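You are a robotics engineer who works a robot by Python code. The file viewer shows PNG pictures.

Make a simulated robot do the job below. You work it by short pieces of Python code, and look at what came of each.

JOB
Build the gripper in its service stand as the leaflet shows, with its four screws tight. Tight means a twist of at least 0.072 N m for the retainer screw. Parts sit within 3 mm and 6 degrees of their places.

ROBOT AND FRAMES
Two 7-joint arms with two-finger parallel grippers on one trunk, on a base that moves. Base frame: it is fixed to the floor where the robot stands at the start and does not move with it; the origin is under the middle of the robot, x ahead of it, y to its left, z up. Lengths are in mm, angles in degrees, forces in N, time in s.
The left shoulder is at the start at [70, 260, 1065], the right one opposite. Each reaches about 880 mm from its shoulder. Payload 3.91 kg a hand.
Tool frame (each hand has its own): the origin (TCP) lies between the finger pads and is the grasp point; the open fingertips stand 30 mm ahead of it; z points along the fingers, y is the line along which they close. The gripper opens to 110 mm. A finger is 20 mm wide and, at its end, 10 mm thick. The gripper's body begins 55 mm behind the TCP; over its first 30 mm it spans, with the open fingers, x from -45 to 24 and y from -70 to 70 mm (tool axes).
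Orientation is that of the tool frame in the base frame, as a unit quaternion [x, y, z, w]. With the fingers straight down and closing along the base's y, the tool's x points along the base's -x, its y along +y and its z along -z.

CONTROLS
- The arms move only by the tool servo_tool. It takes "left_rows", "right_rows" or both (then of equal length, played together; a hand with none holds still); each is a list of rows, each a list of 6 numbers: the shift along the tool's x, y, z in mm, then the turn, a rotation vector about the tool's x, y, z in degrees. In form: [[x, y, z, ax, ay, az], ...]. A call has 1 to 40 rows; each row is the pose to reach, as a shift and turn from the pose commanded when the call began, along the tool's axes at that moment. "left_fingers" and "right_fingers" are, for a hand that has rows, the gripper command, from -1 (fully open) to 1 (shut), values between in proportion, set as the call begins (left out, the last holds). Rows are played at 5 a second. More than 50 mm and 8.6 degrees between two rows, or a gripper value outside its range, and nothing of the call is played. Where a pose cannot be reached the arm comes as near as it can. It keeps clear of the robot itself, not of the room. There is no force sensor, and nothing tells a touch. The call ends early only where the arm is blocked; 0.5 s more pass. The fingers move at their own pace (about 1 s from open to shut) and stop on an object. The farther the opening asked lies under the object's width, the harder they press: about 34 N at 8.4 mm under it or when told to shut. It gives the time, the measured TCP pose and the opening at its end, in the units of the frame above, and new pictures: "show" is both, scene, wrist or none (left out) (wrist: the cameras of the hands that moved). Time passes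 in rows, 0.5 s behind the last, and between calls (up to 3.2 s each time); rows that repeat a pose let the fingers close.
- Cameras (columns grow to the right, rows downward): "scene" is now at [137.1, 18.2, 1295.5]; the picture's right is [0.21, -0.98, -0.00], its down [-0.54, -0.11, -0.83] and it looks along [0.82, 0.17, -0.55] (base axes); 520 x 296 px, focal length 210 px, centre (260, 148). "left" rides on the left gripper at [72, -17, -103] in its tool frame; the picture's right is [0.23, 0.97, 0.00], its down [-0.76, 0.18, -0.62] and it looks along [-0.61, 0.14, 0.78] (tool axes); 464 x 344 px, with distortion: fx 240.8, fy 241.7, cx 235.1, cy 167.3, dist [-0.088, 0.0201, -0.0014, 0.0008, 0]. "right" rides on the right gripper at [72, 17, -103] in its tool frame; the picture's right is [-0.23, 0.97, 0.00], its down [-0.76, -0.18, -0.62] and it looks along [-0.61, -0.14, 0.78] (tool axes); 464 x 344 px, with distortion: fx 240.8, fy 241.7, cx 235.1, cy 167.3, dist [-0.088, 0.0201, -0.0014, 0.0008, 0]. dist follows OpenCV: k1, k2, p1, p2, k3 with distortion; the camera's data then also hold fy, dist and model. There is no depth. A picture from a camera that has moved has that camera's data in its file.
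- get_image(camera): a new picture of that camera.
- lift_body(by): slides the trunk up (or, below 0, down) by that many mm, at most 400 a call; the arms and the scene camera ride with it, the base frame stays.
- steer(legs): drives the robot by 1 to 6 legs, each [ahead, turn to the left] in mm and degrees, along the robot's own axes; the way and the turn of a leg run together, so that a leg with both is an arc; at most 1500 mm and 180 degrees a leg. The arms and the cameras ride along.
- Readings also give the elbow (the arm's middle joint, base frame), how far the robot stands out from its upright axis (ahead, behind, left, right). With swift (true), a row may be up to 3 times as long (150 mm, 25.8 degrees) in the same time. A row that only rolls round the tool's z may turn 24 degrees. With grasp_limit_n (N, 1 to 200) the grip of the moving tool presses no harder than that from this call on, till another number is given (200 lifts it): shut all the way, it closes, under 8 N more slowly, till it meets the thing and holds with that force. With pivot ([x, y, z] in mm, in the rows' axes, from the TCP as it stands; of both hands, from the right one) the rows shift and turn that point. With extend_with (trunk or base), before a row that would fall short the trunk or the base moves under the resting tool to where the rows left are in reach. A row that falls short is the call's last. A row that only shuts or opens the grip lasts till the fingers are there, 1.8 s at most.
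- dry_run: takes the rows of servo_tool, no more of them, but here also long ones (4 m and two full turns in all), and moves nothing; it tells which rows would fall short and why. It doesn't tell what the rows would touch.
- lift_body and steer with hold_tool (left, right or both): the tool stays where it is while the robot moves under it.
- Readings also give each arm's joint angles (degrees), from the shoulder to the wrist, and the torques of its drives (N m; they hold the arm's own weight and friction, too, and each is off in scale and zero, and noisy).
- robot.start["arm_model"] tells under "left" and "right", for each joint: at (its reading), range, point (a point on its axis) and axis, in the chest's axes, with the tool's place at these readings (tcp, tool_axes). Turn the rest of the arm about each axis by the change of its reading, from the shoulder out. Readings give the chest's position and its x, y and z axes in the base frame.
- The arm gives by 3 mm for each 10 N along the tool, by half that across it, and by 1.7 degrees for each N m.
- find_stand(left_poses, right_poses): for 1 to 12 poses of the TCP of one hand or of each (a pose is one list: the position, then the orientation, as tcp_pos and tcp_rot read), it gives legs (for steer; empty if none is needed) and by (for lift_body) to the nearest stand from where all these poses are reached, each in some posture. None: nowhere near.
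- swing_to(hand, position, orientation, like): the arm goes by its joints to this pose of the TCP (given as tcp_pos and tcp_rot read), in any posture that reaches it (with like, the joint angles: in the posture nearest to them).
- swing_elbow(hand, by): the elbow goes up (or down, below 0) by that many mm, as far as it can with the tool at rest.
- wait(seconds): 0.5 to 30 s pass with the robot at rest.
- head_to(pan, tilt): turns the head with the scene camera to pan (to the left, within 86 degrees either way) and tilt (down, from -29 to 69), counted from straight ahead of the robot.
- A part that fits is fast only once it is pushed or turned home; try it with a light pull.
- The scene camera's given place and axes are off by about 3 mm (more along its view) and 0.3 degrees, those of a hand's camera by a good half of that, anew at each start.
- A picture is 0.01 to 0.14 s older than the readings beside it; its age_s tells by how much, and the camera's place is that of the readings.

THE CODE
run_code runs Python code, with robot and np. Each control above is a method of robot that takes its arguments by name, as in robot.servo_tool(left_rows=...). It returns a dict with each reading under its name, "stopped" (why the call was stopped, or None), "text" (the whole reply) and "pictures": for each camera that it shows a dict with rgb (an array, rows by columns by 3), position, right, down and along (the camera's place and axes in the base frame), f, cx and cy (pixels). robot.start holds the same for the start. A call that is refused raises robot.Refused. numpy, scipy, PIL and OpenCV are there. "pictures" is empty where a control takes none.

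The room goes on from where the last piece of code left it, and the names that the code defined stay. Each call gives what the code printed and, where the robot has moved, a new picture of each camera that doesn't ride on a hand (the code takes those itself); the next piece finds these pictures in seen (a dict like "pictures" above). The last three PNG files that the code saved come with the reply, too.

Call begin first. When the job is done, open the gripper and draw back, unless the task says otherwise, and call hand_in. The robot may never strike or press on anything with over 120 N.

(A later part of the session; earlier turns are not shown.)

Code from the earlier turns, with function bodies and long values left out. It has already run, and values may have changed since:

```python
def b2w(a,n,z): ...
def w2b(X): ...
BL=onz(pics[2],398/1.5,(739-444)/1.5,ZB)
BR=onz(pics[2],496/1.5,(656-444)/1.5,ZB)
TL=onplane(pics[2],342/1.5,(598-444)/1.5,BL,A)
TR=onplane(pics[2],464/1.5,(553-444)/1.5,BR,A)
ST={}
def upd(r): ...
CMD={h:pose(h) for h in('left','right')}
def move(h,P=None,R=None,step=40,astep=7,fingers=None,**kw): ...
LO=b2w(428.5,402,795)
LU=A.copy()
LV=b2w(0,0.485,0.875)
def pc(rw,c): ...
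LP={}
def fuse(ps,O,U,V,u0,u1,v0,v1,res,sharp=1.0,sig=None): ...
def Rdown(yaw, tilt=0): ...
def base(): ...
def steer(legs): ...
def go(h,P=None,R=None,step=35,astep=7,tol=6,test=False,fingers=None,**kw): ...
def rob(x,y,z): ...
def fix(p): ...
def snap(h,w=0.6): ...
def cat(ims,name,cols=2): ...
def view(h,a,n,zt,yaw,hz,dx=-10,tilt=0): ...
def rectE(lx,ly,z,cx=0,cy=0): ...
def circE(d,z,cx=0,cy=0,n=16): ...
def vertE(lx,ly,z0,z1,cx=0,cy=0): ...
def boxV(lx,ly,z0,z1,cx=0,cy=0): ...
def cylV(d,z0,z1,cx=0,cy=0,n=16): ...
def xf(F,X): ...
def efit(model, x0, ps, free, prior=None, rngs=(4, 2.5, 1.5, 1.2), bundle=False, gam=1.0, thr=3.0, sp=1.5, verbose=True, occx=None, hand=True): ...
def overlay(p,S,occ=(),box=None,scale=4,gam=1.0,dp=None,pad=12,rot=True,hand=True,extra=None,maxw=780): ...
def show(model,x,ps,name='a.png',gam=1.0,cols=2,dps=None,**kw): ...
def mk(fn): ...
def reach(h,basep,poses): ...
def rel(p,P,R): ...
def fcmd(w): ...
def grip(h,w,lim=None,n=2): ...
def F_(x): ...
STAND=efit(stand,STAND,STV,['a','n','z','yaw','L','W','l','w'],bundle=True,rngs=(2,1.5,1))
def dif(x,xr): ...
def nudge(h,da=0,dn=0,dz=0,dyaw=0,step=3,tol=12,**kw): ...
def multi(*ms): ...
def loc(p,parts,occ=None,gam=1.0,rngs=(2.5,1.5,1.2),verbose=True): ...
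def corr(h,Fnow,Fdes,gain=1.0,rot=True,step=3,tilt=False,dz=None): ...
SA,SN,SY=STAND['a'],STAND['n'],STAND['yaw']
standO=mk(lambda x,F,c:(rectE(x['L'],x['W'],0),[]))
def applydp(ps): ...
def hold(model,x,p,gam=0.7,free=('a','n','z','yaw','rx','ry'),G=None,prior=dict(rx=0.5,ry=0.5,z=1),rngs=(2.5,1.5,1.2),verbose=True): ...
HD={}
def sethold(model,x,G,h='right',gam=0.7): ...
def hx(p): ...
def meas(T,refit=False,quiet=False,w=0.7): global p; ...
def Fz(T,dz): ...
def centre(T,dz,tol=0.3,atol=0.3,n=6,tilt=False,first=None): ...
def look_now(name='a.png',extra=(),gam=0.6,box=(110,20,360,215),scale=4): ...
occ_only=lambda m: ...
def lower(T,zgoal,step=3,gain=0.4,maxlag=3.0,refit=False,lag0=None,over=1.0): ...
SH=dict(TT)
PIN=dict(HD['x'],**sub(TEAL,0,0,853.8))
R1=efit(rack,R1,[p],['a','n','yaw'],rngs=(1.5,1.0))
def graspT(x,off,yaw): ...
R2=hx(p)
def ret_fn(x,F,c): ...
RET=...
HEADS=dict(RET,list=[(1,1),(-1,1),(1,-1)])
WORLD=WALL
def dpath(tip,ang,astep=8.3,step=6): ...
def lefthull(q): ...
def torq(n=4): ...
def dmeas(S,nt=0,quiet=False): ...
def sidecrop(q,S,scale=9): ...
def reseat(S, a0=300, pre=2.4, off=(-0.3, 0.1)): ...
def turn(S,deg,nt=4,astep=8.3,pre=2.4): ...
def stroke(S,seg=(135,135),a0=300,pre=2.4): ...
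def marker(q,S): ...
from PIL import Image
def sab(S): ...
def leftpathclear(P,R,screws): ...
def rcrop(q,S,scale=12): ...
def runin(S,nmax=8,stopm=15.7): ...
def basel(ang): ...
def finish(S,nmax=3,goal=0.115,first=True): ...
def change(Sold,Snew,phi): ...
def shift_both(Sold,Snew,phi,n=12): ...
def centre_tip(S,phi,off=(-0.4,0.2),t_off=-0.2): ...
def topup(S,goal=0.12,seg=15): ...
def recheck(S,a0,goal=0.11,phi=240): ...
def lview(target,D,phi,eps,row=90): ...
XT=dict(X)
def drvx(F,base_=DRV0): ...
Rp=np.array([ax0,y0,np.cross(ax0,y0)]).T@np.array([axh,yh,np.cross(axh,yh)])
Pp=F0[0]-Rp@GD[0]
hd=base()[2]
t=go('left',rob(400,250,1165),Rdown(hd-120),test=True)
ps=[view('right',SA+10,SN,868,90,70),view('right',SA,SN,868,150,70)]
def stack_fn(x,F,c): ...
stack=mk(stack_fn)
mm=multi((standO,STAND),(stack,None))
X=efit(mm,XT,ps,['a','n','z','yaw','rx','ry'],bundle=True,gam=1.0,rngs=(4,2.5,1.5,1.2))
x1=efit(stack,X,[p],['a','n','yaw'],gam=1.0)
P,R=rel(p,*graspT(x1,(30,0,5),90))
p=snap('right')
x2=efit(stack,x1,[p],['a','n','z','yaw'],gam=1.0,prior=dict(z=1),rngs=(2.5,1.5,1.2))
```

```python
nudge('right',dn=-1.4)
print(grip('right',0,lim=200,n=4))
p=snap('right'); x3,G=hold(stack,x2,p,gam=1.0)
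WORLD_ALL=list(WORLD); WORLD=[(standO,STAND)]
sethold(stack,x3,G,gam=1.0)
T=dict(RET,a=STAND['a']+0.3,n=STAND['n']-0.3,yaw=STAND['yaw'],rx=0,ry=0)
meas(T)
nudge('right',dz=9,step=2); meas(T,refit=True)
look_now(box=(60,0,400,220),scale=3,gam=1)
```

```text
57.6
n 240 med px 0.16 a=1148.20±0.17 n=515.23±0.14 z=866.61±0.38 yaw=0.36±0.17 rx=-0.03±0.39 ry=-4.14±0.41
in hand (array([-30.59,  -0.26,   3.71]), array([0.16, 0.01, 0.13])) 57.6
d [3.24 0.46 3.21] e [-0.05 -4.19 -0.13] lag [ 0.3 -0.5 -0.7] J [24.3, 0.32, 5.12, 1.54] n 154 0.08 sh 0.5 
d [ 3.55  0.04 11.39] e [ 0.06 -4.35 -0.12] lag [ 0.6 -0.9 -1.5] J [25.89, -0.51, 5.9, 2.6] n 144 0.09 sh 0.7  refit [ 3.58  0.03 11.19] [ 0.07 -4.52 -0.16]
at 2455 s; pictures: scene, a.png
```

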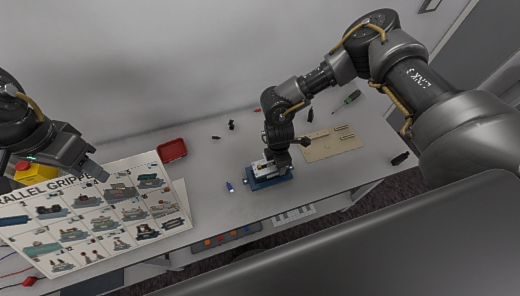

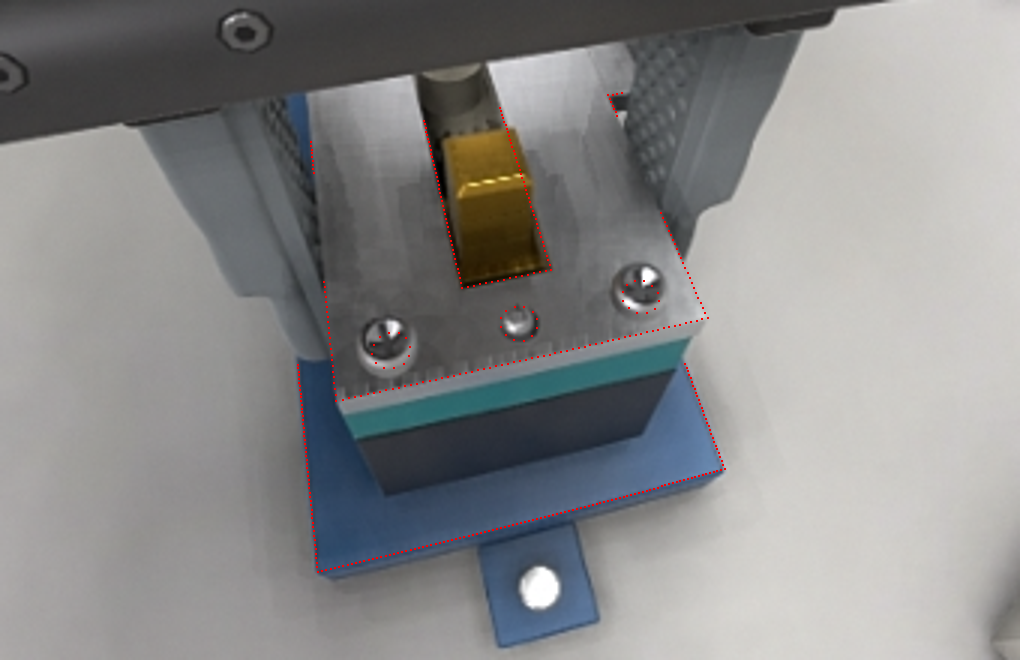

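```python
HD['G']=HD['Gre']
corr('right',F_(hx(p)),Fz(T,12),1.0,step=2,tilt=True)
d,e,lag=centre(T,11,tilt=True)
meas(T,refit=True)
look_now(box=(60,0,400,220),scale=3,gam=1)
```

```text
d [ 0.17  0.79 12.72] e [ 0.15  0.01 -0.2 ] lag [ 0.7 -0.2 -0.8] J [24.62, -0.35, 5.9, 2.83] n 166 0.12 sh 0.9 
d [-0.75  0.09 10.57] e [ 0.17  0.03 -0.17] lag [-0.1 -0.2 -1.3] J [25.86, 0.57, 6.11, 3.15] n 165 0.13 sh 0.8 
d [ 0.21 -0.48 10.56] e [-0.34 -0.03  0.35] lag [ 0.4 -0.5 -1.5] J [25.64, 0.69, 6.23, 2.56] n 157 0.10 sh 0.8 
d [ 0.63 -0.12 11.63] e [-0.29 -0.03  0.33] lag [ 0.9 -0.3 -0.8] J [25.39, 0.47, 6.49, 2.91] n 154 0.12 sh 0.5 
d [-0.01  0.32 10.38] e [ 0.27 -0.09 -0.16] lag [ 0.7 -0.1 -1.5] J [25.56, 0.23, 6.33, 2.33] n 165 0.08 sh 0.5 
d [ 0.03 -0.09 11.31] e [ 0.24 -0.17 -0.19] lag [ 0.8 -0.4 -1. ] J [25.46, -0.2, 6.27, 2.82] n 163 0.12 sh 0.7 
d [-0.01 -0.12 11.26] e [ 0.24 -0.16 -0.18] lag [ 0.7 -0.4 -1. ] J [25.63, 0.63, 5.61, 2.82] n 164 0.11 sh 0.7  refit [ 0.04 -0.18 11.19] [ 0.3  -0.34 -0.21]
at 2464 s; pictures: scene, a.png
```

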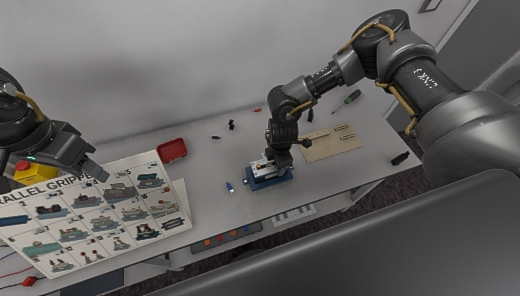

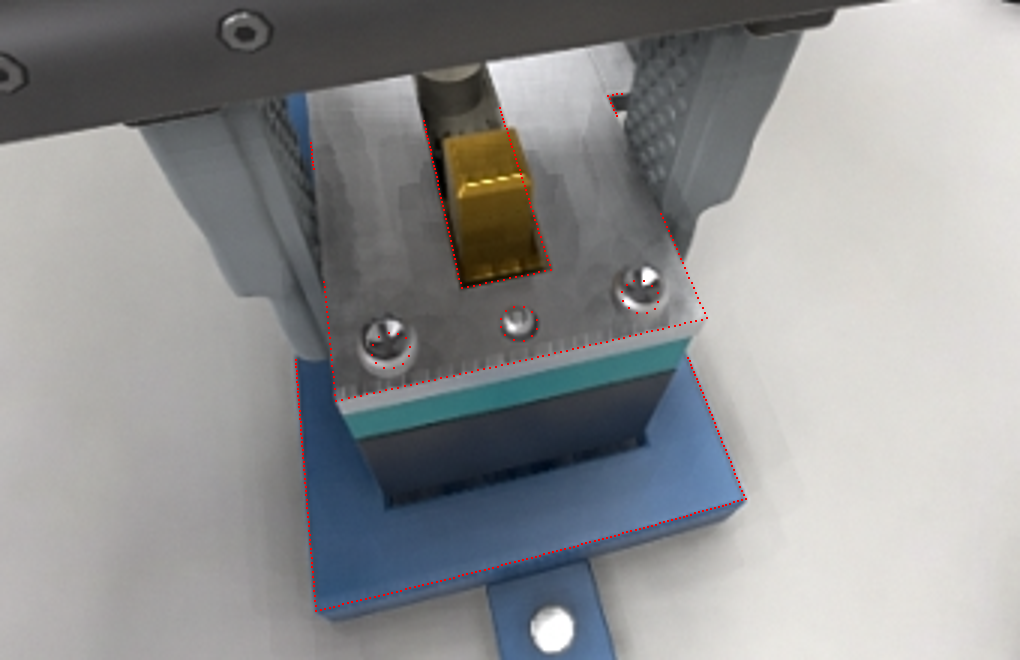

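```python
d,e,lag=lower(T,-0.5,step=2.5,maxlag=2.8,refit=True)
look_now(box=(60,0,400,220),scale=3,gam=1)
```

```text
d [-0.81 -0.72  8.31] e [ 0.28 -0.11 -0.17] lag [-0.1 -1.1 -1.5] J [25.83, 0.7, 6.62, 2.7] n 161 0.09 sh 0.5  refit [-0.76 -0.8   8.27] [ 0.33 -0.3  -0.21]
d [-0.86 -0.62  7.23] e [ 0.17 -0.15 -0.17] lag [-0.5 -1.3 -0.1] J [22.4, -0.69, 4.6, 2.88] n 165 0.09 sh 0.2  refit [-0.88 -0.71  7.17] [ 0.22 -0.33 -0.18]
d [-0.93 -0.81  7.22] e [-0.23  0.11  0.36] lag [-0.8 -1.5  2.3] J [21.73, -0.36, 4.1, 0.32] n 161 0.10 sh 0.6  refit [-1.02 -0.93  7.11] [-0.17 -0.08  0.39]
lag0 -1.0
at 2468 s; pictures: scene, a.png
```

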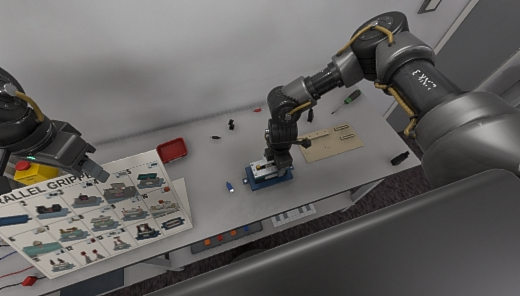

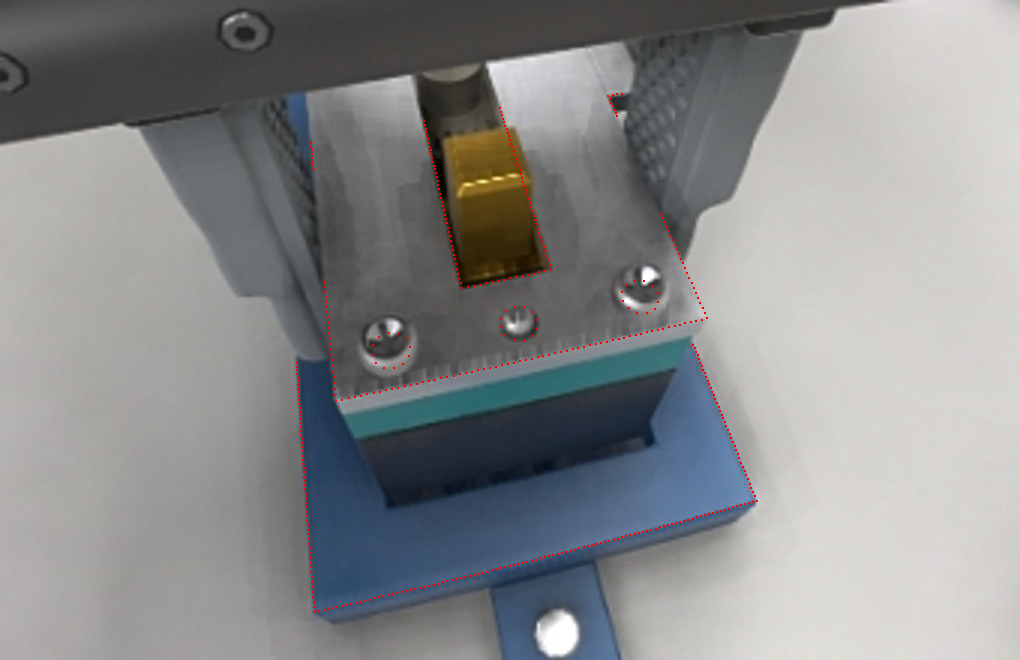

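```python
T=dict(T,a=T['a']+0.2,n=T['n']+0.3)
nudge('right',dz=2.5,step=1.5); nudge('right',da=0.8,dn=0.8,step=1.5); d,e,lag=meas(T)
for i in range(4):
    if np.abs(d[:2]).max()<0.45: break
    nudge('right',da=-0.7*d[0],dn=-0.7*d[1],dyaw=-0.5*e[2]); d,e,lag=meas(T)
d,e,lag=lower(T,-0.5,step=2,maxlag=3.2,lag0=-1.0)
look_now(box=(60,0,400,220),scale=3,gam=1)
```

```text
d [0.64 0.47 5.77] e [0.21 0.15 0.33] lag [ 0.1 -0.8 -1.7] J [26.15, -0.44, 6.3, 2.76] n 156 0.11 sh 0.5 
d [ 0.52 -0.    5.42] e [0.2  0.04 0.36] lag [ 0.4 -0.9 -2. ] J [25.0, -0.01, 5.79, 2.44] n 162 0.11 sh 0.5 
d [0.19 0.52 5.97] e [ 0.33  0.24 -0.19] lag [ 0.5 -0.7 -1.5] J [26.07, 0.27, 6.66, 2.78] n 164 0.12 sh 0.6 
d [0.17 0.53 5.97] e [ 0.33  0.24 -0.18] lag [ 0.6 -0.3 -1.5] J [25.6, 0.21, 5.94, 3.01] n 165 0.10 sh 0.6 
d [0.16 0.53 5.96] e [ 0.33  0.24 -0.18] lag [ 0.7  0.1 -1.5] J [25.37, 0.01, 6.27, 2.9] n 167 0.09 sh 0.6 
d [-0.16 -0.53  4.49] e [ 0.37  0.14 -0.15] lag [ 0.5 -0.8 -1. ] J [24.83, 0.27, 6.07, 3.69] n 167 0.11 sh 0.5 
d [-0.35 -0.45  2.04] e [ 0.35  0.19 -0.14] lag [ 0.2 -1.  -1.4] J [25.29, 0.32, 6.39, 2.84] n 168 0.10 sh 0.4 
d [-0.27 -0.51  0.57] e [ 0.32  0.11 -0.08] lag [ 0.1 -1.2 -0.9] J [24.46, -0.39, 5.6, 3.66] n 169 0.11 sh 0.4 
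d [-0.49  0.15 -0.55] e [0.1  0.18 0.26] lag [-0.2 -0.6 -0.6] J [23.46, 0.38, 5.41, 3.34] n 167 0.09 sh 0.2 
lag0 -1.0
at 2480 s; pictures: scene, a.png
```

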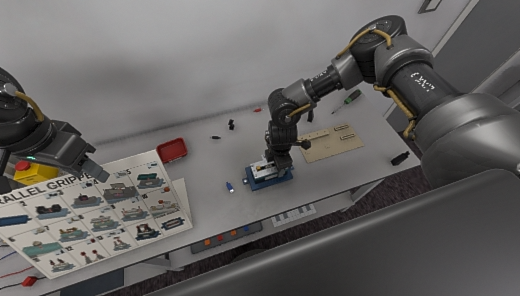

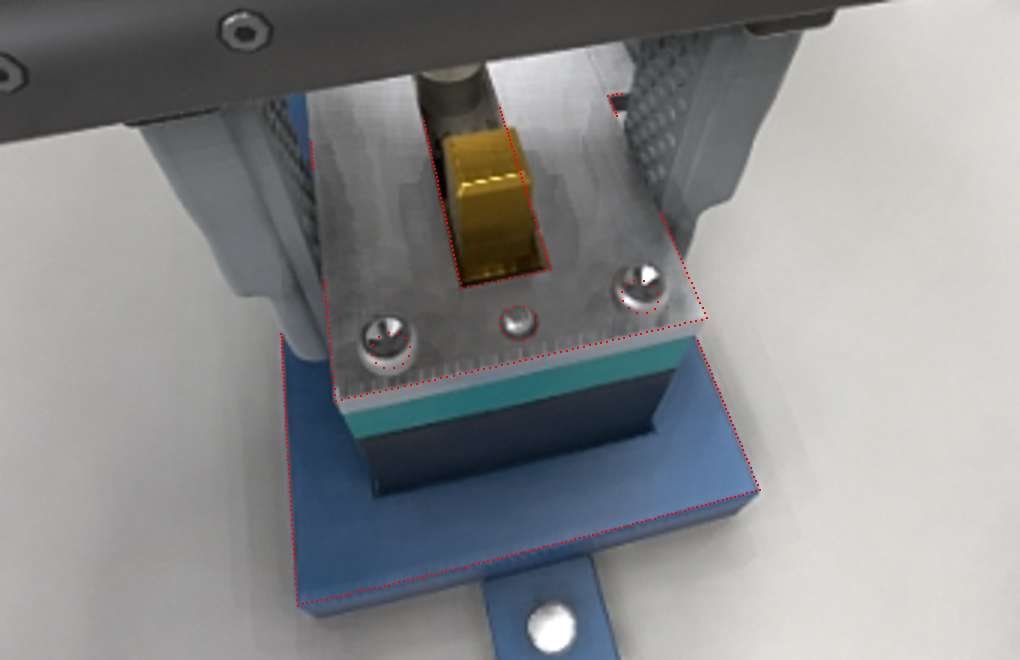

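```python
nudge('right',dz=-2.5,step=1.5); meas(T)
nudge('right',dz=1.5,step=1.5)
grip('right',76,n=3)
P,R=CMD['right']; go('right',P+[0,0,60],R,step=10)
ps=[view('right',SA+5,SN,868,90,62),view('right',SA,SN+5,868,180,62),view('right',SA-5,SN,868,270,62),view('right',SA,SN,868,20,62)]
WORLD=WORLD_ALL
X=dict(RET,a=T['a'],n=T['n'])
for q in ps: loc(q,[(standO,STAND)],stack(X,q)[1],rngs=(4,2.5,1.5,1.2))
X=efit(mm,X,ps,['a','n','z','yaw','rx','ry'],bundle=True,gam=1.0,rngs=(2.5,1.5,1.2)); applydp(ps)
print(dif(X,RET)); print(R1,R2,SH,PIN,HEADS)
cat([overlay(q,*mm(X,q),box=(100,0,380,200),scale=2.7) for q in ps],'a.png')
```

```text
d [-0.48  0.14 -0.53] e [0.06 0.27 0.2 ] lag [-0.2 -0.6  1.8] J [20.73, 0.17, 4.36, 3.87] n 165 0.09 sh 0.2 
loc n 193 med 0.18 [-0.2  -0.24 -0.79] [-0.03  0.04 -0.01]
loc n 157 med 0.08 [0.46 0.43 0.05] [-0.02 -0.07  0.02]
loc n 165 med 0.19 [-0.08 -1.53  0.06] [-0.11  0.15 -0.11]
loc n 201 med 0.22 [0.24 0.89 0.36] [ 0.05 -0.11 -0.01]
n 2652 med px 0.14 a=1145.14±0.09 n=514.92±0.06 z=862.96±0.16 yaw=0.91±0.05 rx=-0.14±0.18 ry=-0.14±0.12
(array([-1.  ,  0.81, -0.21]), array([-0.14, -0.14,  0.57]))
{'x0': -9, 'x1': 9, 'x2': 54.54748950072782, 'y0': -21.6, 'y1': -13.2, 'y2': 6.695355084767386, 'H': 10.5, 'Hp': 32.7, 'pw': 11.9, 'a': 1105.878301783715, 'n': 513.7531584330973, 'z': 851.9315814549756, 'yaw': 0.7368265948262643, 'rx': -0.5032109887182626, 'ry': 0, 't0': 10.92477796076938} {'x0': -9, 'x1': 9, 'x2': 54.54748950072782, 'y0': -21.6, 'y1': -13.2, 'y2': 6.695355084767386, 'H': 10.5, 'Hp': 32.7, 'pw': 11.9, 'a': 1185.3478762137431, 'n': 514.2931776417153, 'z': 852.9112566117432, 'yaw': -179.53289977566038, 'rx': 0.20189618289692768, 'ry': 0, 't0': 10.92477796076938} {'a': np.float64(1145.3825782460005), 'n': np.float64(514.5459138616882), 'z':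 848.2128183770969, 'yaw': 0.530405838446997, 'rx': 0, 'ry': 0} {'a': 1145.836913304064, 'n': 515.0747654009923, 'z': 853.8, 'yaw': 0.4821611831597074, 'rx': 0, 'ry': 0, 'H': 17, 'db': 6.5, 'dh': 14.1, 'hg': 8, 'ph': 0} {'a': 1146.144513014464, 'n': 514.1104097368953, 'z': 863.1697018207025, 'yaw': 0.33747451512929943, 'H': 5.7, 'sl': 95.96905684373336, 'sw': 14.893288141144707, 'dh': 5.706913867817311, 'rx': 0, 'ry': 0, 'list': [(1, 1), (-1, 1), (1, -1), (-1, -1)]}
at 2503 s; pictures: scene, a.png
```

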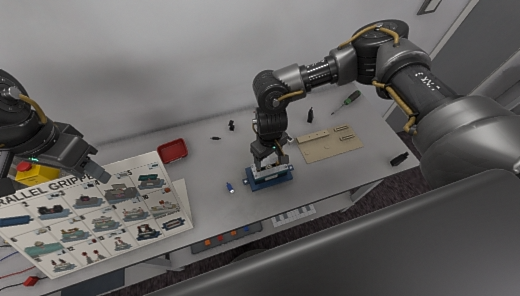

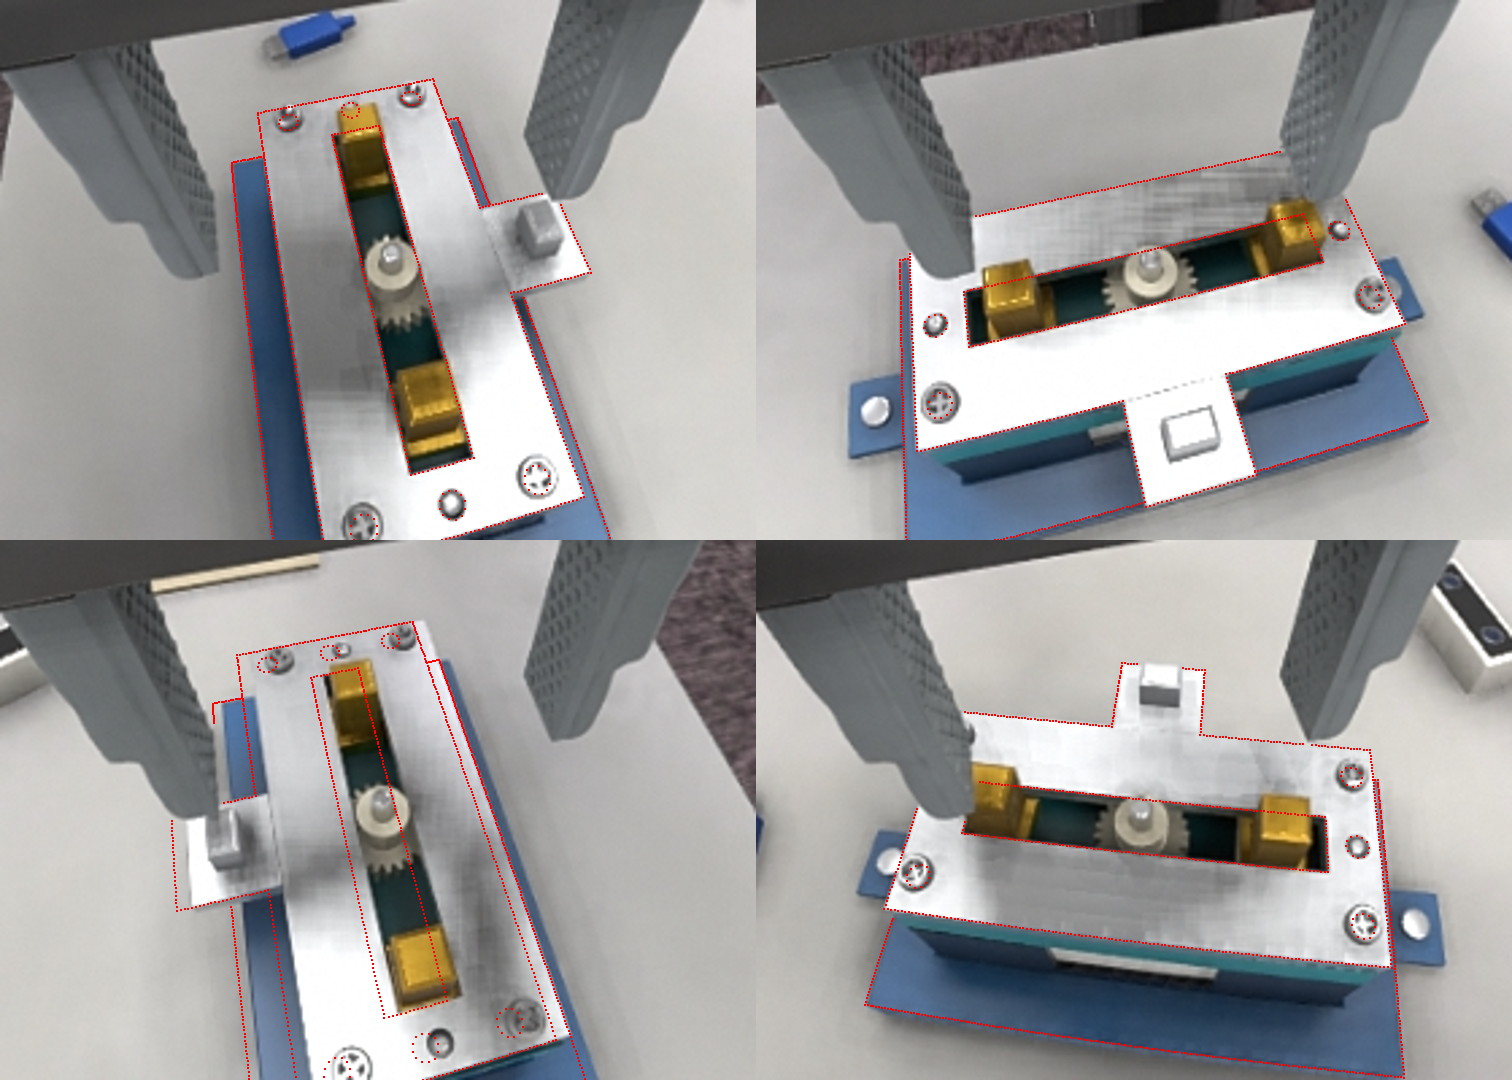

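```python
def locwide(q,parts,occ=None,gam=1.0):
    best=None; fix(q); T0=q['T0']
    for dn in(0,-2.5,2.5):
      for da in(0,-2.5,2.5):
        q['T0']=(T0[0]+b2w(da,dn,0),T0[1]); loc(q,parts,occ,gam=gam,rngs=(3,2,1.2),verbose=False); sc=efit.n*np.exp(-efit.med/0.3)
        if best is None or sc>best[0]: best=(sc,q['T'],efit.n,efit.med)
    q['T0']=best[1]; loc(q,parts,occ,gam=gam,rngs=(1.5,1.2),verbose=False); q['T0raw']=T0; q['T0']=q['T']
    print('locwide',efit.n,round(efit.med,2),np.round(w2b(q['T'][0]-T0[0]),1))
for q in ps: locwide(q,[(standO,STAND),(stack,X)])
X=efit(mm,X,ps,['a','n','z','yaw','rx','ry'],bundle=True,gam=1.0,rngs=(2,1.5,1.2)); applydp(ps)
RET.update(a=X['a'],n=X['n'],z=X['z'],yaw=X['yaw'])
def post_fn(x,F,c):
    l,w,H,ch=x['l'],x['w'],x['H'],x['ch']
    return vertE(l,w,1,H-ch-0.3)+rectE(l-2*ch,w-2*ch,H),[np.vstack([boxV(l-0.2,w-0.2,0,H-ch),boxV(l-2*ch-0.2,w-2*ch-0.2,0,H-0.05)])]
post=mk(post_fn)
zt=RET['z']+RET['H']
PS={}
for k,(px,py,l,w,H) in dict(L=(-41,0,11.9,11.9,16),R=(39.5,0,11.9,11.9,16),S=(0,41,12,8,12)).items():
    o=w2b(xf(F_(RET),[px,py,0])); x=dict(a=o[0],n=o[1],z=zt,yaw=RET['yaw'],l=l,w=w,H=H,ch=0.75)
    x=efit(post,x,ps,['a','n','yaw','H']+(['l','w'] if k=='S' else []),gam=1.0,rngs=(3,2,1.2),occx=[xf(F_(RET),o_) for o_ in ret_fn(RET,None,None)[1][:5]])
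    PS[k]=x; print(k,F_(RET)[1].T@(F_(x)[0]-F_(RET)[0]))
def hub_fn(x,F,c): return circE(x['d'],0,n=24),[]
hub=mk(hub_fn)
HUB=efit(hub,dict(a=RET['a'],n=RET['n'],z=871,yaw=0,d=14.1),ps,['a','n','z','d'],rngs=(3,2,1.2),occx=[xf(F_(RET),cylV(7,0,17))])
print(F_(RET)[1].T@(F_(HUB)[0]-F_(RET)[0]))
cat([overlay(q,*multi((standO,STAND),(stack,RET),(hub,HUB),*[(post,v) for v in PS.values()])({},q),box=(140,20,350,180),scale=3.6) for q in ps],'a.png')
```

```text
locwide 740 0.12 [ 0.1 -0.2 -0.7]
locwide 716 0.13 [ 0.8  0.8 -0. ]
locwide 738 0.13 [-0.9  1.5 -0.1]
locwide 737 0.14 [-0.7  0.9  0.4]
n 2926 med px 0.13 a=1145.10±0.09 n=514.90±0.05 z=862.83±0.15 yaw=0.92±0.04 rx=-0.32±0.17 ry=-0.15±0.11
n 150 med px 0.39 a=1104.25±0.11 n=514.13±0.12 yaw=1.20±1.44 H=14.75±0.26
L [-40.86  -0.11   5.7 ]
n 136 med px 0.28 a=1184.05±0.11 n=515.57±0.12 yaw=-0.14±1.65 H=16.29±0.28
R [38.96  0.05  5.7 ]
n 119 med px 0.15 a=1144.37±0.12 n=555.94±0.11 yaw=0.62±1.77 H=10.86±0.31 l=11.18±0.23 w=9.23±0.19
S [-0.08 41.05  5.7 ]
n 93 med px 0.10 a=1144.03±0.11 n=514.98±0.11 z=872.36±0.28 d=14.09±0.16
[-1.06  0.1   9.53]
at 2503 s; pictures: a.png
```

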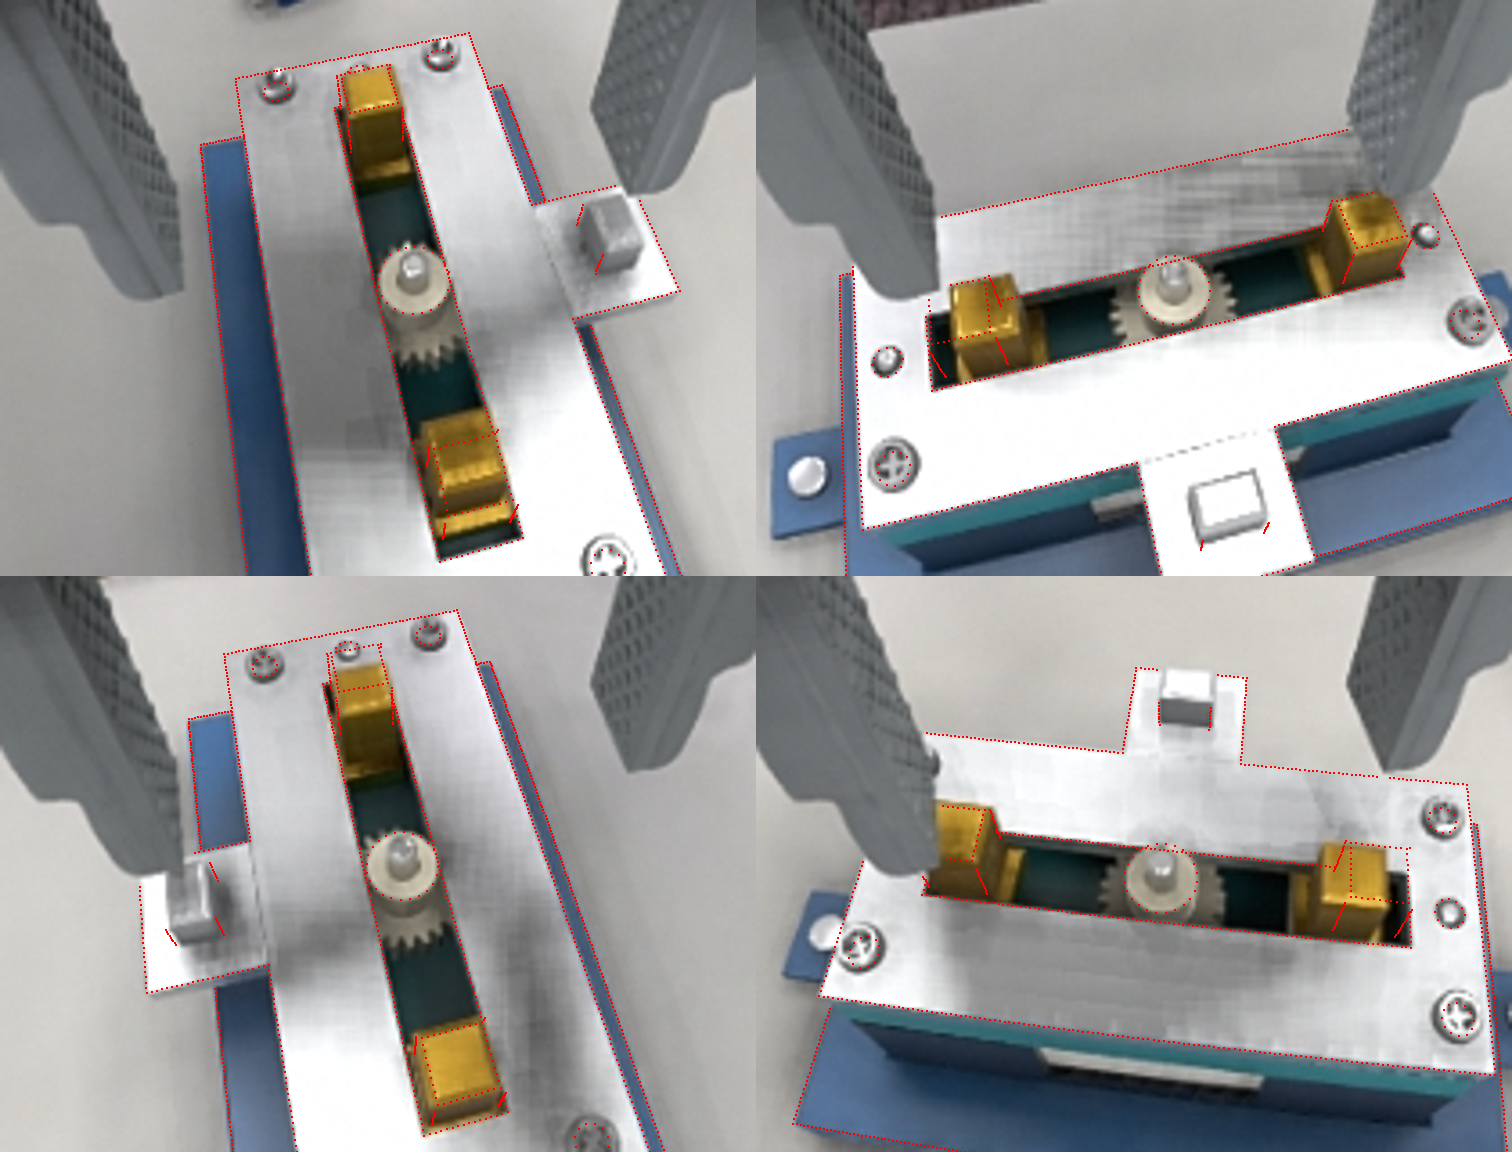

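```python
occR=[xf(F_(RET),o_) for o_ in ret_fn(RET,None,None)[1][:5]]
for k,(px,py,l,w,H) in dict(L=(-40,0,11.9,11.9,16),R=(35,0,11.9,11.9,16)).items():
    o=w2b(xf(F_(RET),[px,py,0])); x=dict(a=o[0],n=o[1],z=zt,yaw=RET['yaw'],l=l,w=w,H=H,ch=0.6)
    x=efit(post,x,ps,['a','n','yaw','H'],gam=0.8,rngs=(3,2,1.2),occx=occR)
    PS[k]=x; print(k,F_(RET)[1].T@(F_(x)[0]-F_(RET)[0]))
o=w2b(xf(F_(RET),[0,41,0]))
PS['S']=efit(post,dict(a=o[0],n=o[1],z=zt,yaw=RET['yaw'],l=12,w=8,H=11,ch=0.6),ps,['a','n','yaw','H','l','w'],gam=1.5,rngs=(2,1.2))
print('S',F_(RET)[1].T@(F_(PS['S'])[0]-F_(RET)[0]))
cat([overlay(q,*multi((hub,HUB),*[(post,v) for v in PS.values()])({},q),box=(160,30,340,170),scale=4.3) for q in ps],'a.png')
```

```text
n 160 med px 0.32 a=1104.99±0.10 n=514.28±0.10 yaw=2.82±1.26 H=16.22±0.25
L [-40.11   0.03   5.7 ]
n 175 med px 0.37 a=1179.42±0.09 n=515.51±0.10 yaw=0.72±1.24 H=15.84±0.23
R [34.32  0.07  5.7 ]
n 131 med px 0.17 a=1144.76±0.12 n=556.07±0.10 yaw=0.85±1.45 H=10.58±0.28 l=11.86±0.24 w=8.94±0.18
S [ 0.32 41.18  5.7 ]
at 2503 s; pictures: a.png
```

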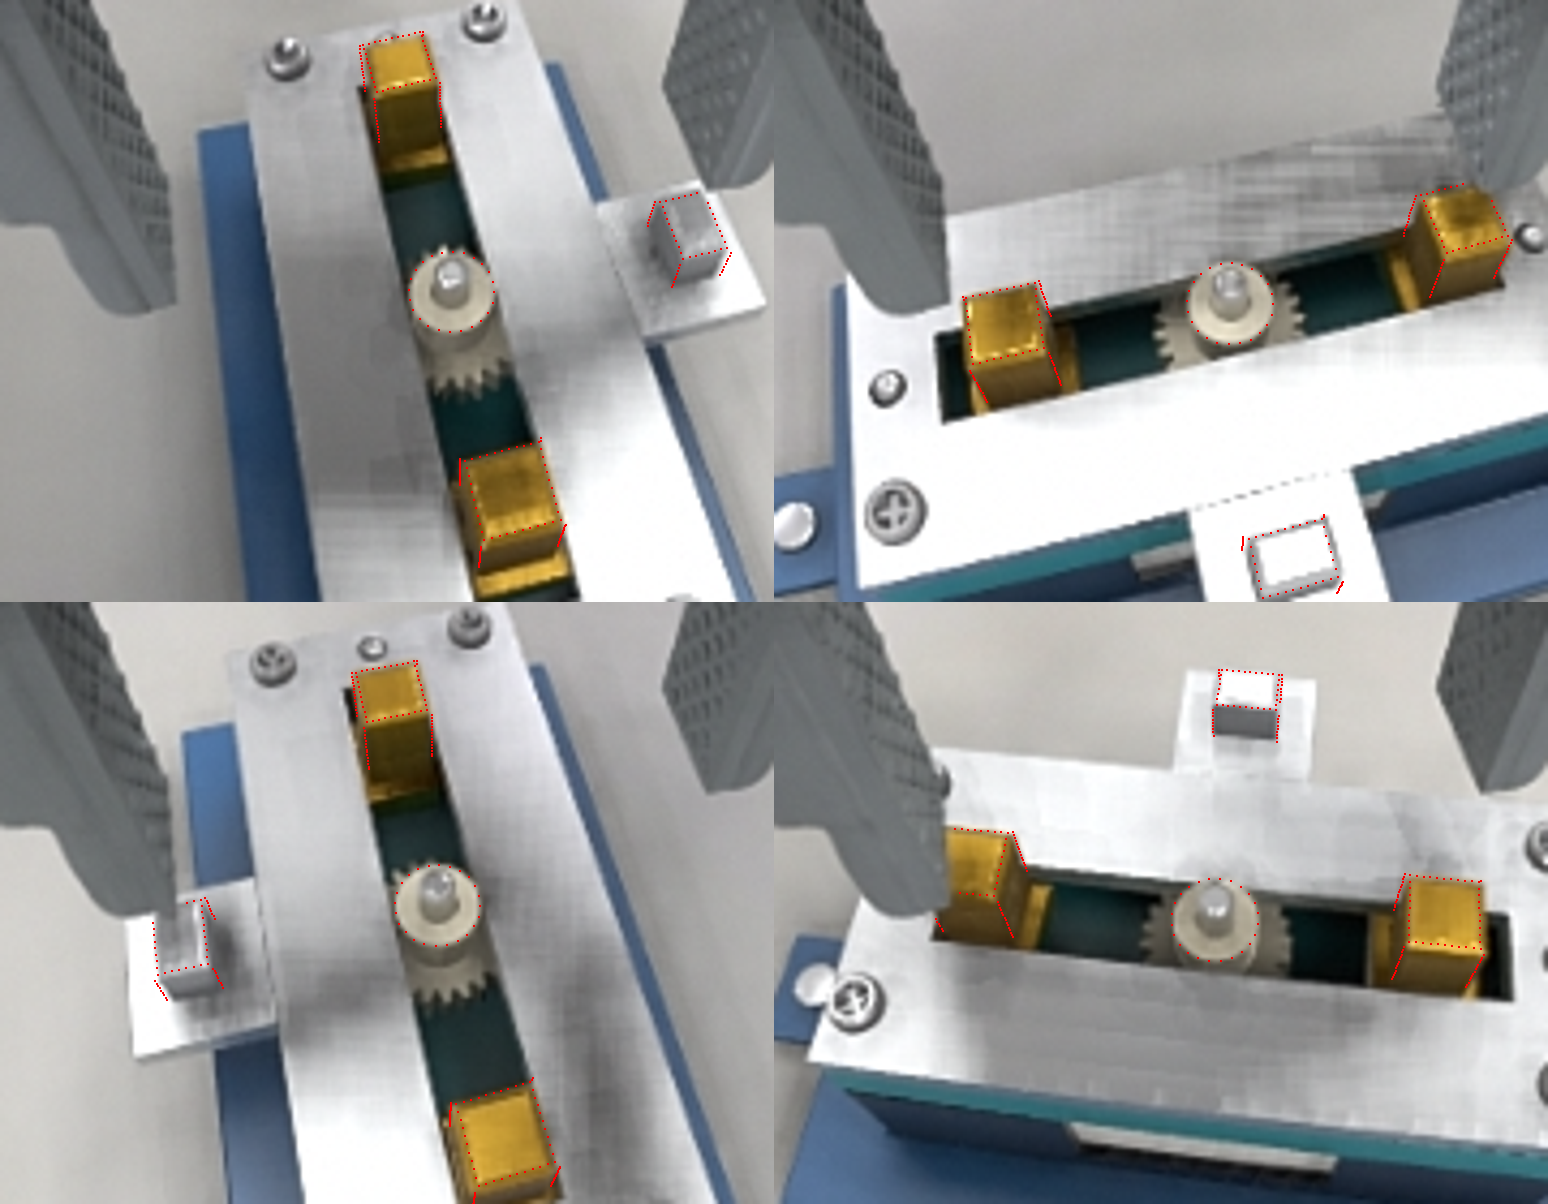

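```python
postO=occ_only(post)
def hubocc(x,F,c): return np.zeros((0,2,3)),[cylV(14,-9,0),cylV(6.5,0,8.5)]
hubO=mk(hubocc)
headsO=mk(lambda x,F,c:(np.zeros((0,2,3)),[cylV(10,5.7,9.5,56*sx,20*sy,10) for sx in(-1,1) for sy in(-1,1)]))
WORLD=[(standO,STAND),(stack,RET),(postO,PS['L']),(postO,PS['R']),(hubO,HUB),(headsO,RET)]
def toolin(p,x): return F_(x)[1].T@(p['T'][0]-F_(x)[0])
def servo_empty(off,yaw,n=4,tol=0.4,x=None):
    global p
    x=RET if x is None else x
    for i in range(n):
        p=snap('right'); loc(p,WORLD,rngs=(3.5,2,1.2),verbose=False); e=toolin(p,x)-np.array(off); print('e',np.round(e,2),efit.n,round(efit.med,2))
        if np.abs(e[:2]).max()<tol and abs(e[2])<1: break
        e=F_(x)[1]@e*(0.75 if np.abs(e).max()<1.5 else 1); P,R=CMD['right']; move('right',P-e,R,step=3,tol=8)
P,R=graspT(RET,(39.9,0,5.7+30+6),180)
go('right',P+[0,0,45],R,fingers=fcmd(30)); go('right',P+[0,0,16],R,step=10)
servo_empty((39.9,0,5.7+30+6+16),180,tol=0.6)
nudge('right',dz=-16,step=4)
servo_empty((39.9,0,5.7+30+6),180)
cat([overlay(p,*multi(*WORLD)({},p),box=(120,20,360,200),scale=4)],'a.png')
```

```text
e [-0.73 -0.44  0.53] 651 0.17
e [-0.72 -0.47  0.54] 649 0.17
e [ 0.31 -0.78 -0.96] 646 0.16
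e [0.62 0.4  0.14] 649 0.17
e [0.4  0.22 0.54] 662 0.19
at 2515 s; pictures: scene, a.png
```

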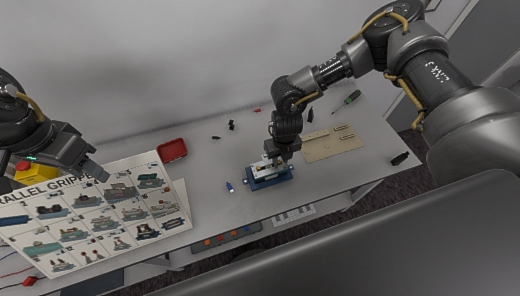

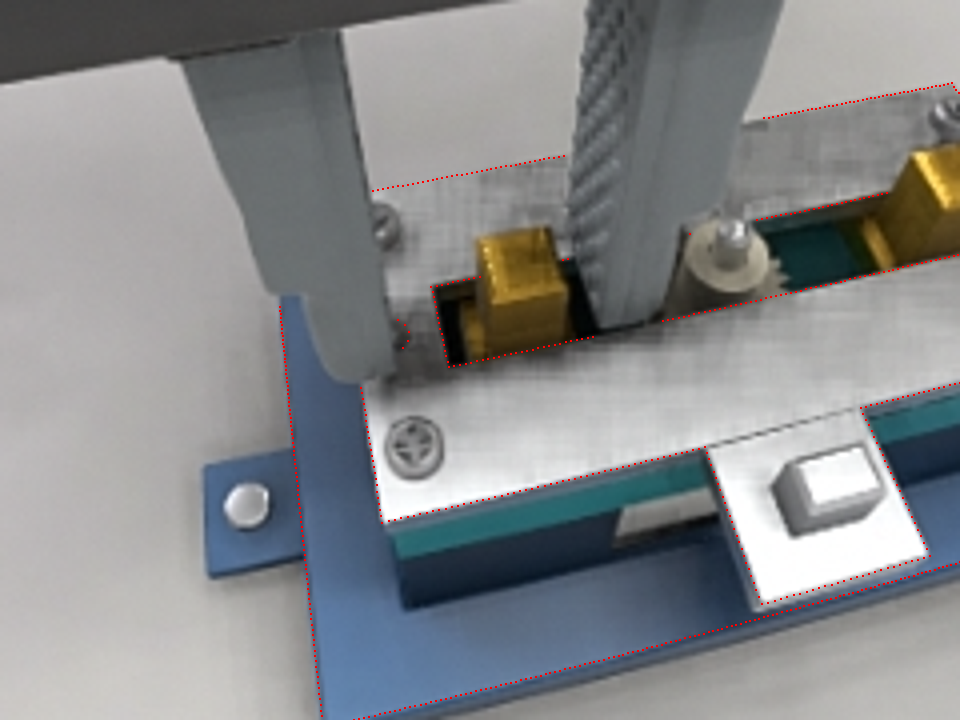

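```python
print(grip('right',0,lim=6,n=6)); upd(robot.wait(seconds=2)); print(ST['right_width'])
print(grip('right',26,lim=200,n=3))
nudge('right',dz=25,step=5)
grip('right',60)
ps=[view('right',SA+15,SN+5,868,180,55),view('right',SA+15,SN,868,90,62)]
for q in ps: locwide(q,[(standO,STAND),(stack,RET)])
X=efit(mm,RET,ps,['a','n','z','yaw'],bundle=True,gam=1.0,rngs=(2,1.5,1.2)); applydp(ps); print(dif(X,RET)); RET.update(a=X['a'],n=X['n'],yaw=X['yaw'])
occR=[xf(F_(RET),o_) for o_ in ret_fn(RET,None,None)[1][:5]]
for k,px in dict(L=-40,R=40).items():
    o=w2b(xf(F_(RET),[px,0,0])); x=dict(PS[k],a=o[0],n=o[1],yaw=RET['yaw'],H=16)
    PS[k].update(efit(post,x,ps,['a','n'],gam=0.8,rngs=(3,2,1.2),occx=occR)); print(k,F_(RET)[1].T@(F_(PS[k])[0]-F_(RET)[0]))
cat([overlay(q,*multi((hub,HUB),*[(post,v) for v in PS.values()])({},q),box=(140,30,340,190),scale=3.8) for q in ps],'a.png')
```

```text
11.6
11.6
25.5
locwide 723 0.14 [0.3 0.3 0.1]
locwide 706 0.12 [ 0.2 -0.1 -0.1]
n 1434 med px 0.13 a=1145.07±0.12 n=514.76±0.07 z=862.51±0.21 yaw=0.91±0.06
(array([-0.03, -0.14, -0.32]), array([ 0.  ,  0.  , -0.01]))
n 84 med px 0.22 a=1105.14±0.17 n=514.87±0.14
L [-39.93   0.74   5.7 ]
n 93 med px 0.30 a=1184.65±0.11 n=515.46±0.12
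R [39.58  0.08  5.7 ]
at 2531 s; pictures: scene, a.png
```

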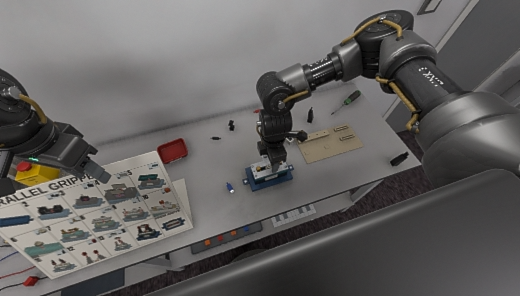

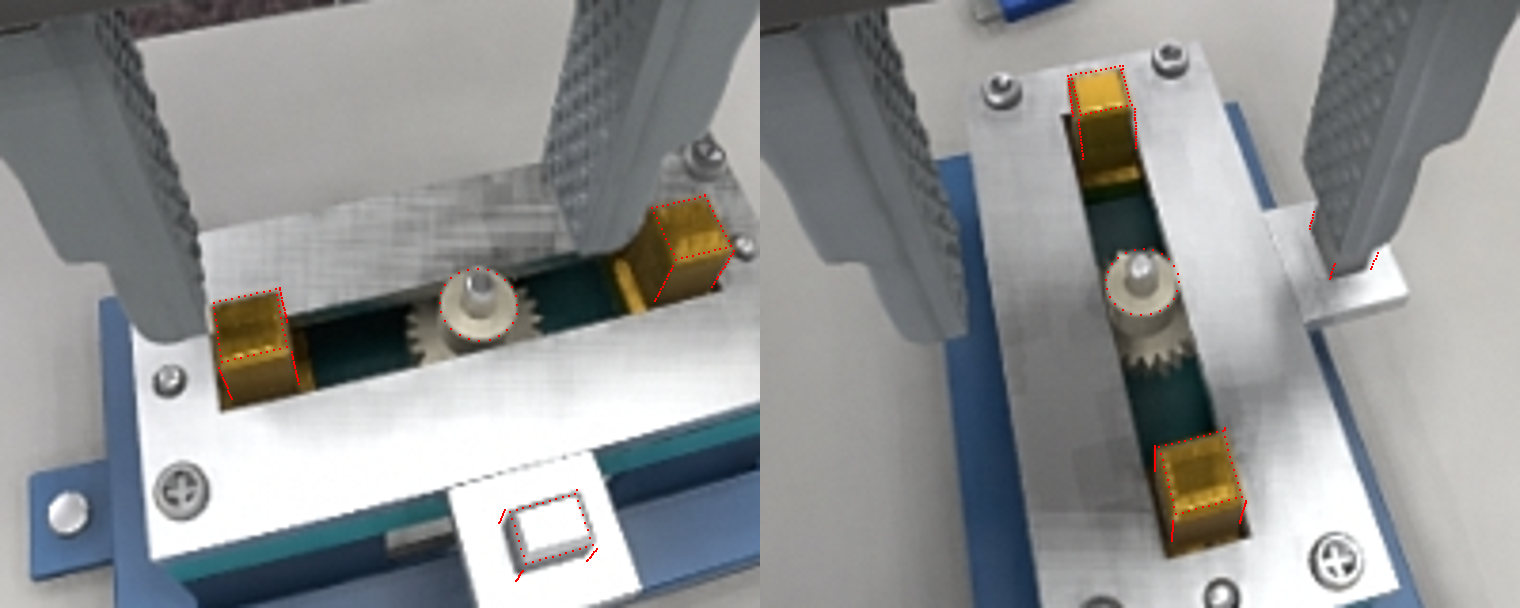

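```python
ims=[]
for k in [(1,4),(2,0),(2,1),(2,2),(2,3),(2,4)]:
    u_,v_=pc(*k); im=fuse(LP[k],LO,LU,LV,u_-45,u_+49,v_-50,v_+50,0.15)
    ims.append(im if isinstance(im,Image.Image) else Image.fromarray(np.clip(im,0,255).astype(np.uint8)))
cat(ims,'a.png',3)
```

```text
at 2531 s; pictures: a.png
```

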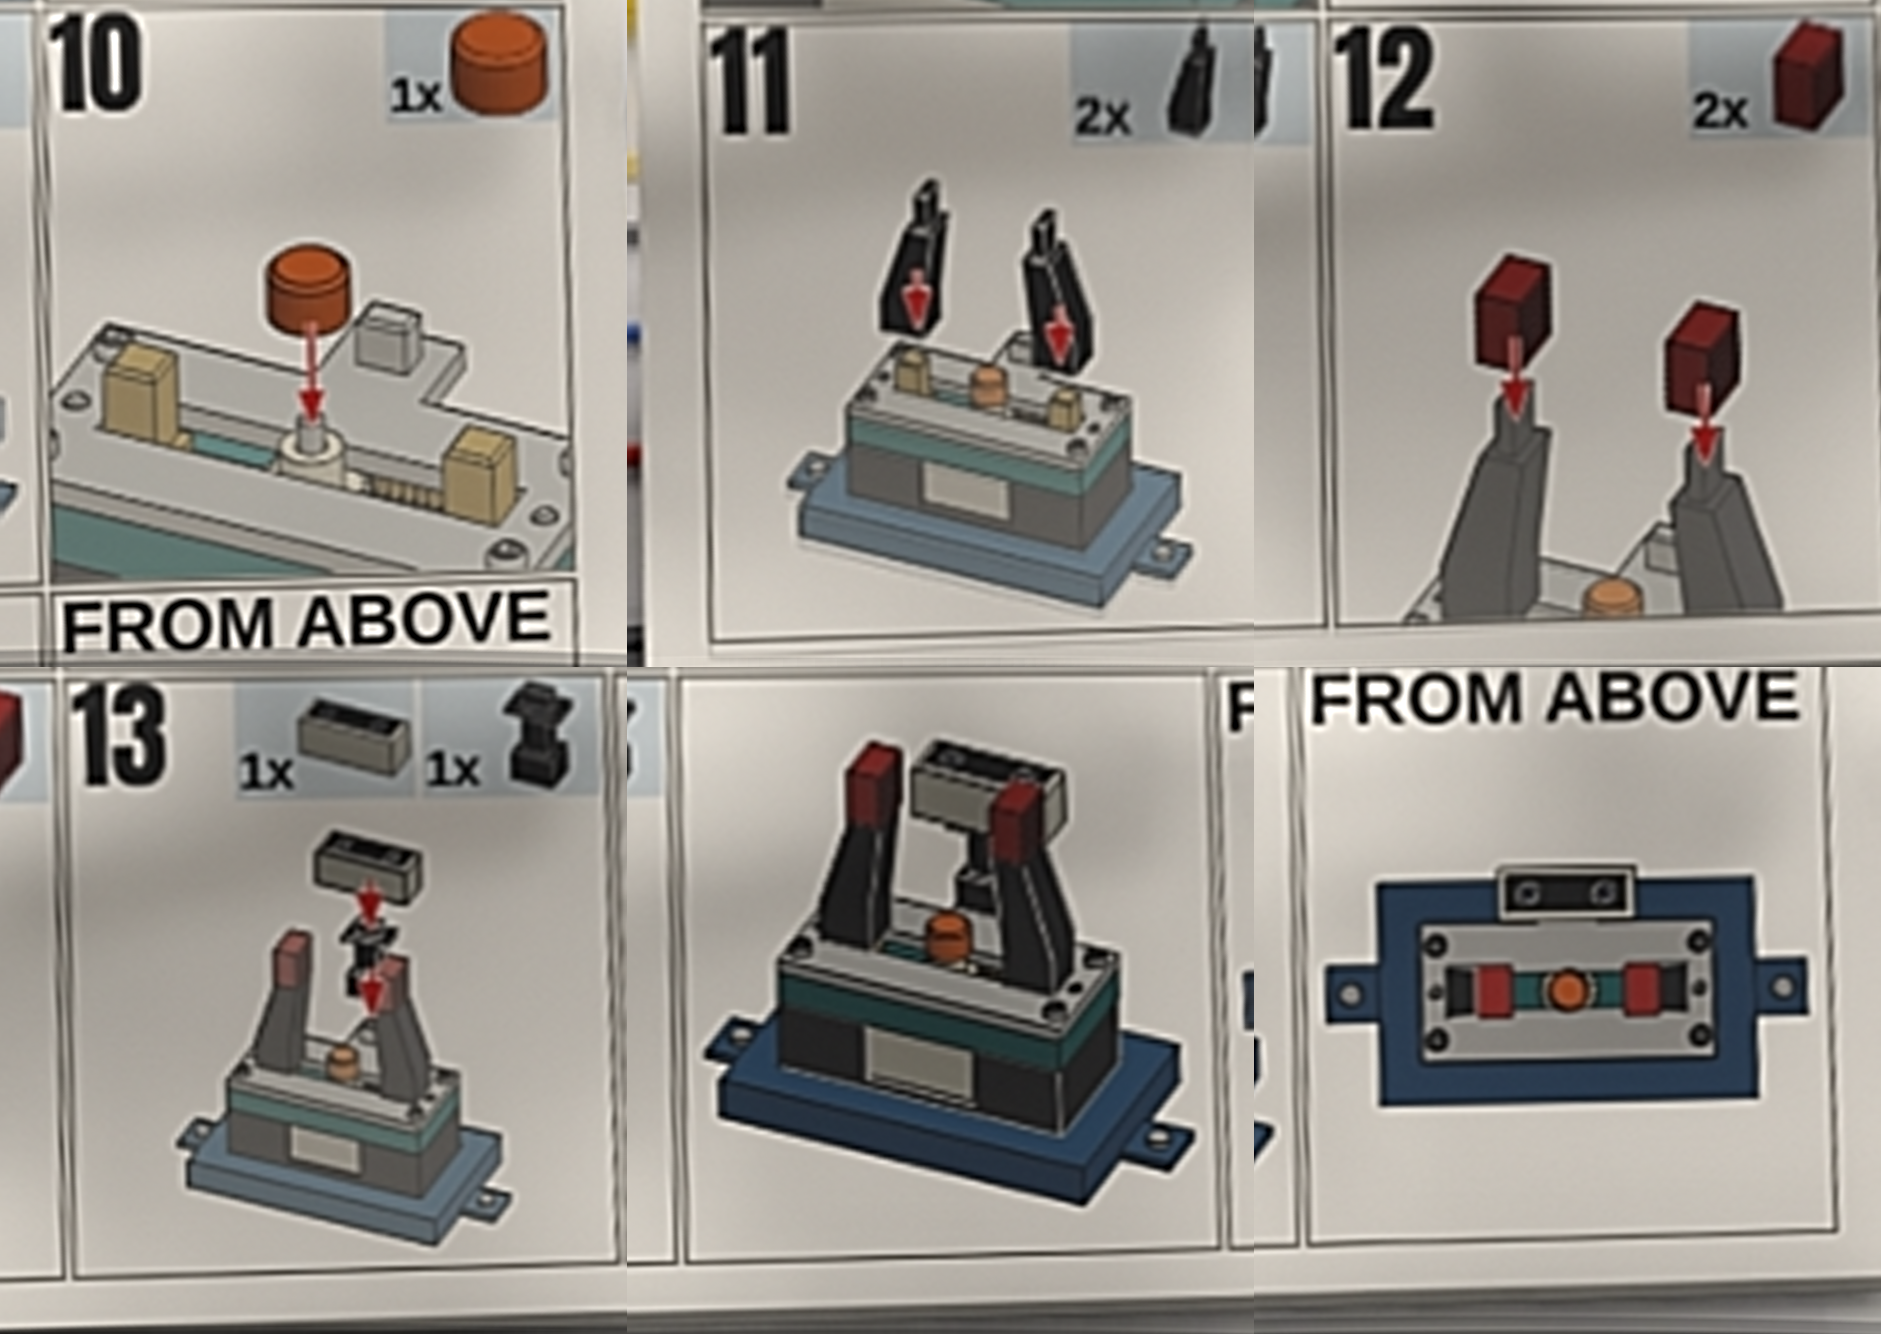

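```python
P,R=CMD['right']; go('right',P+[0,0,120],R)
go('right',rob(540,-360,1200),Rdown(110))
print(w2b(BL),w2b(BR),w2b(TL),w2b(TR))
for hd in (150,160):
  for ch in (1310,1345):
    print(hd,ch,reach('right',(928,76,hd,ch),[(b2w(549,645,z),Rdown(y)) for z in (833,950,1170) for y in (180,)]+[(b2w(465,656,z),Rdown(y)) for z in (840,) for y in (90,135,180,225,270)]))
```

```text
[428.48 399.37 795.  ] [857.18 407.5  795.  ] [ 428.48  545.45 1063.04] [ 857.18  557.37 1058.04]
150 1310 [27, 22, 12, 25, 25, 25, 22, 23]
150 1345 [30, 21, 11, -1, -1, -1, -1, -1]
160 1310 [28, 20, 10, 29, 29, 29, 29, 27]
160 1345 [28, 21, 8, 33, 33, 33, 33, 29]
at 2534 s; pictures: scene
```

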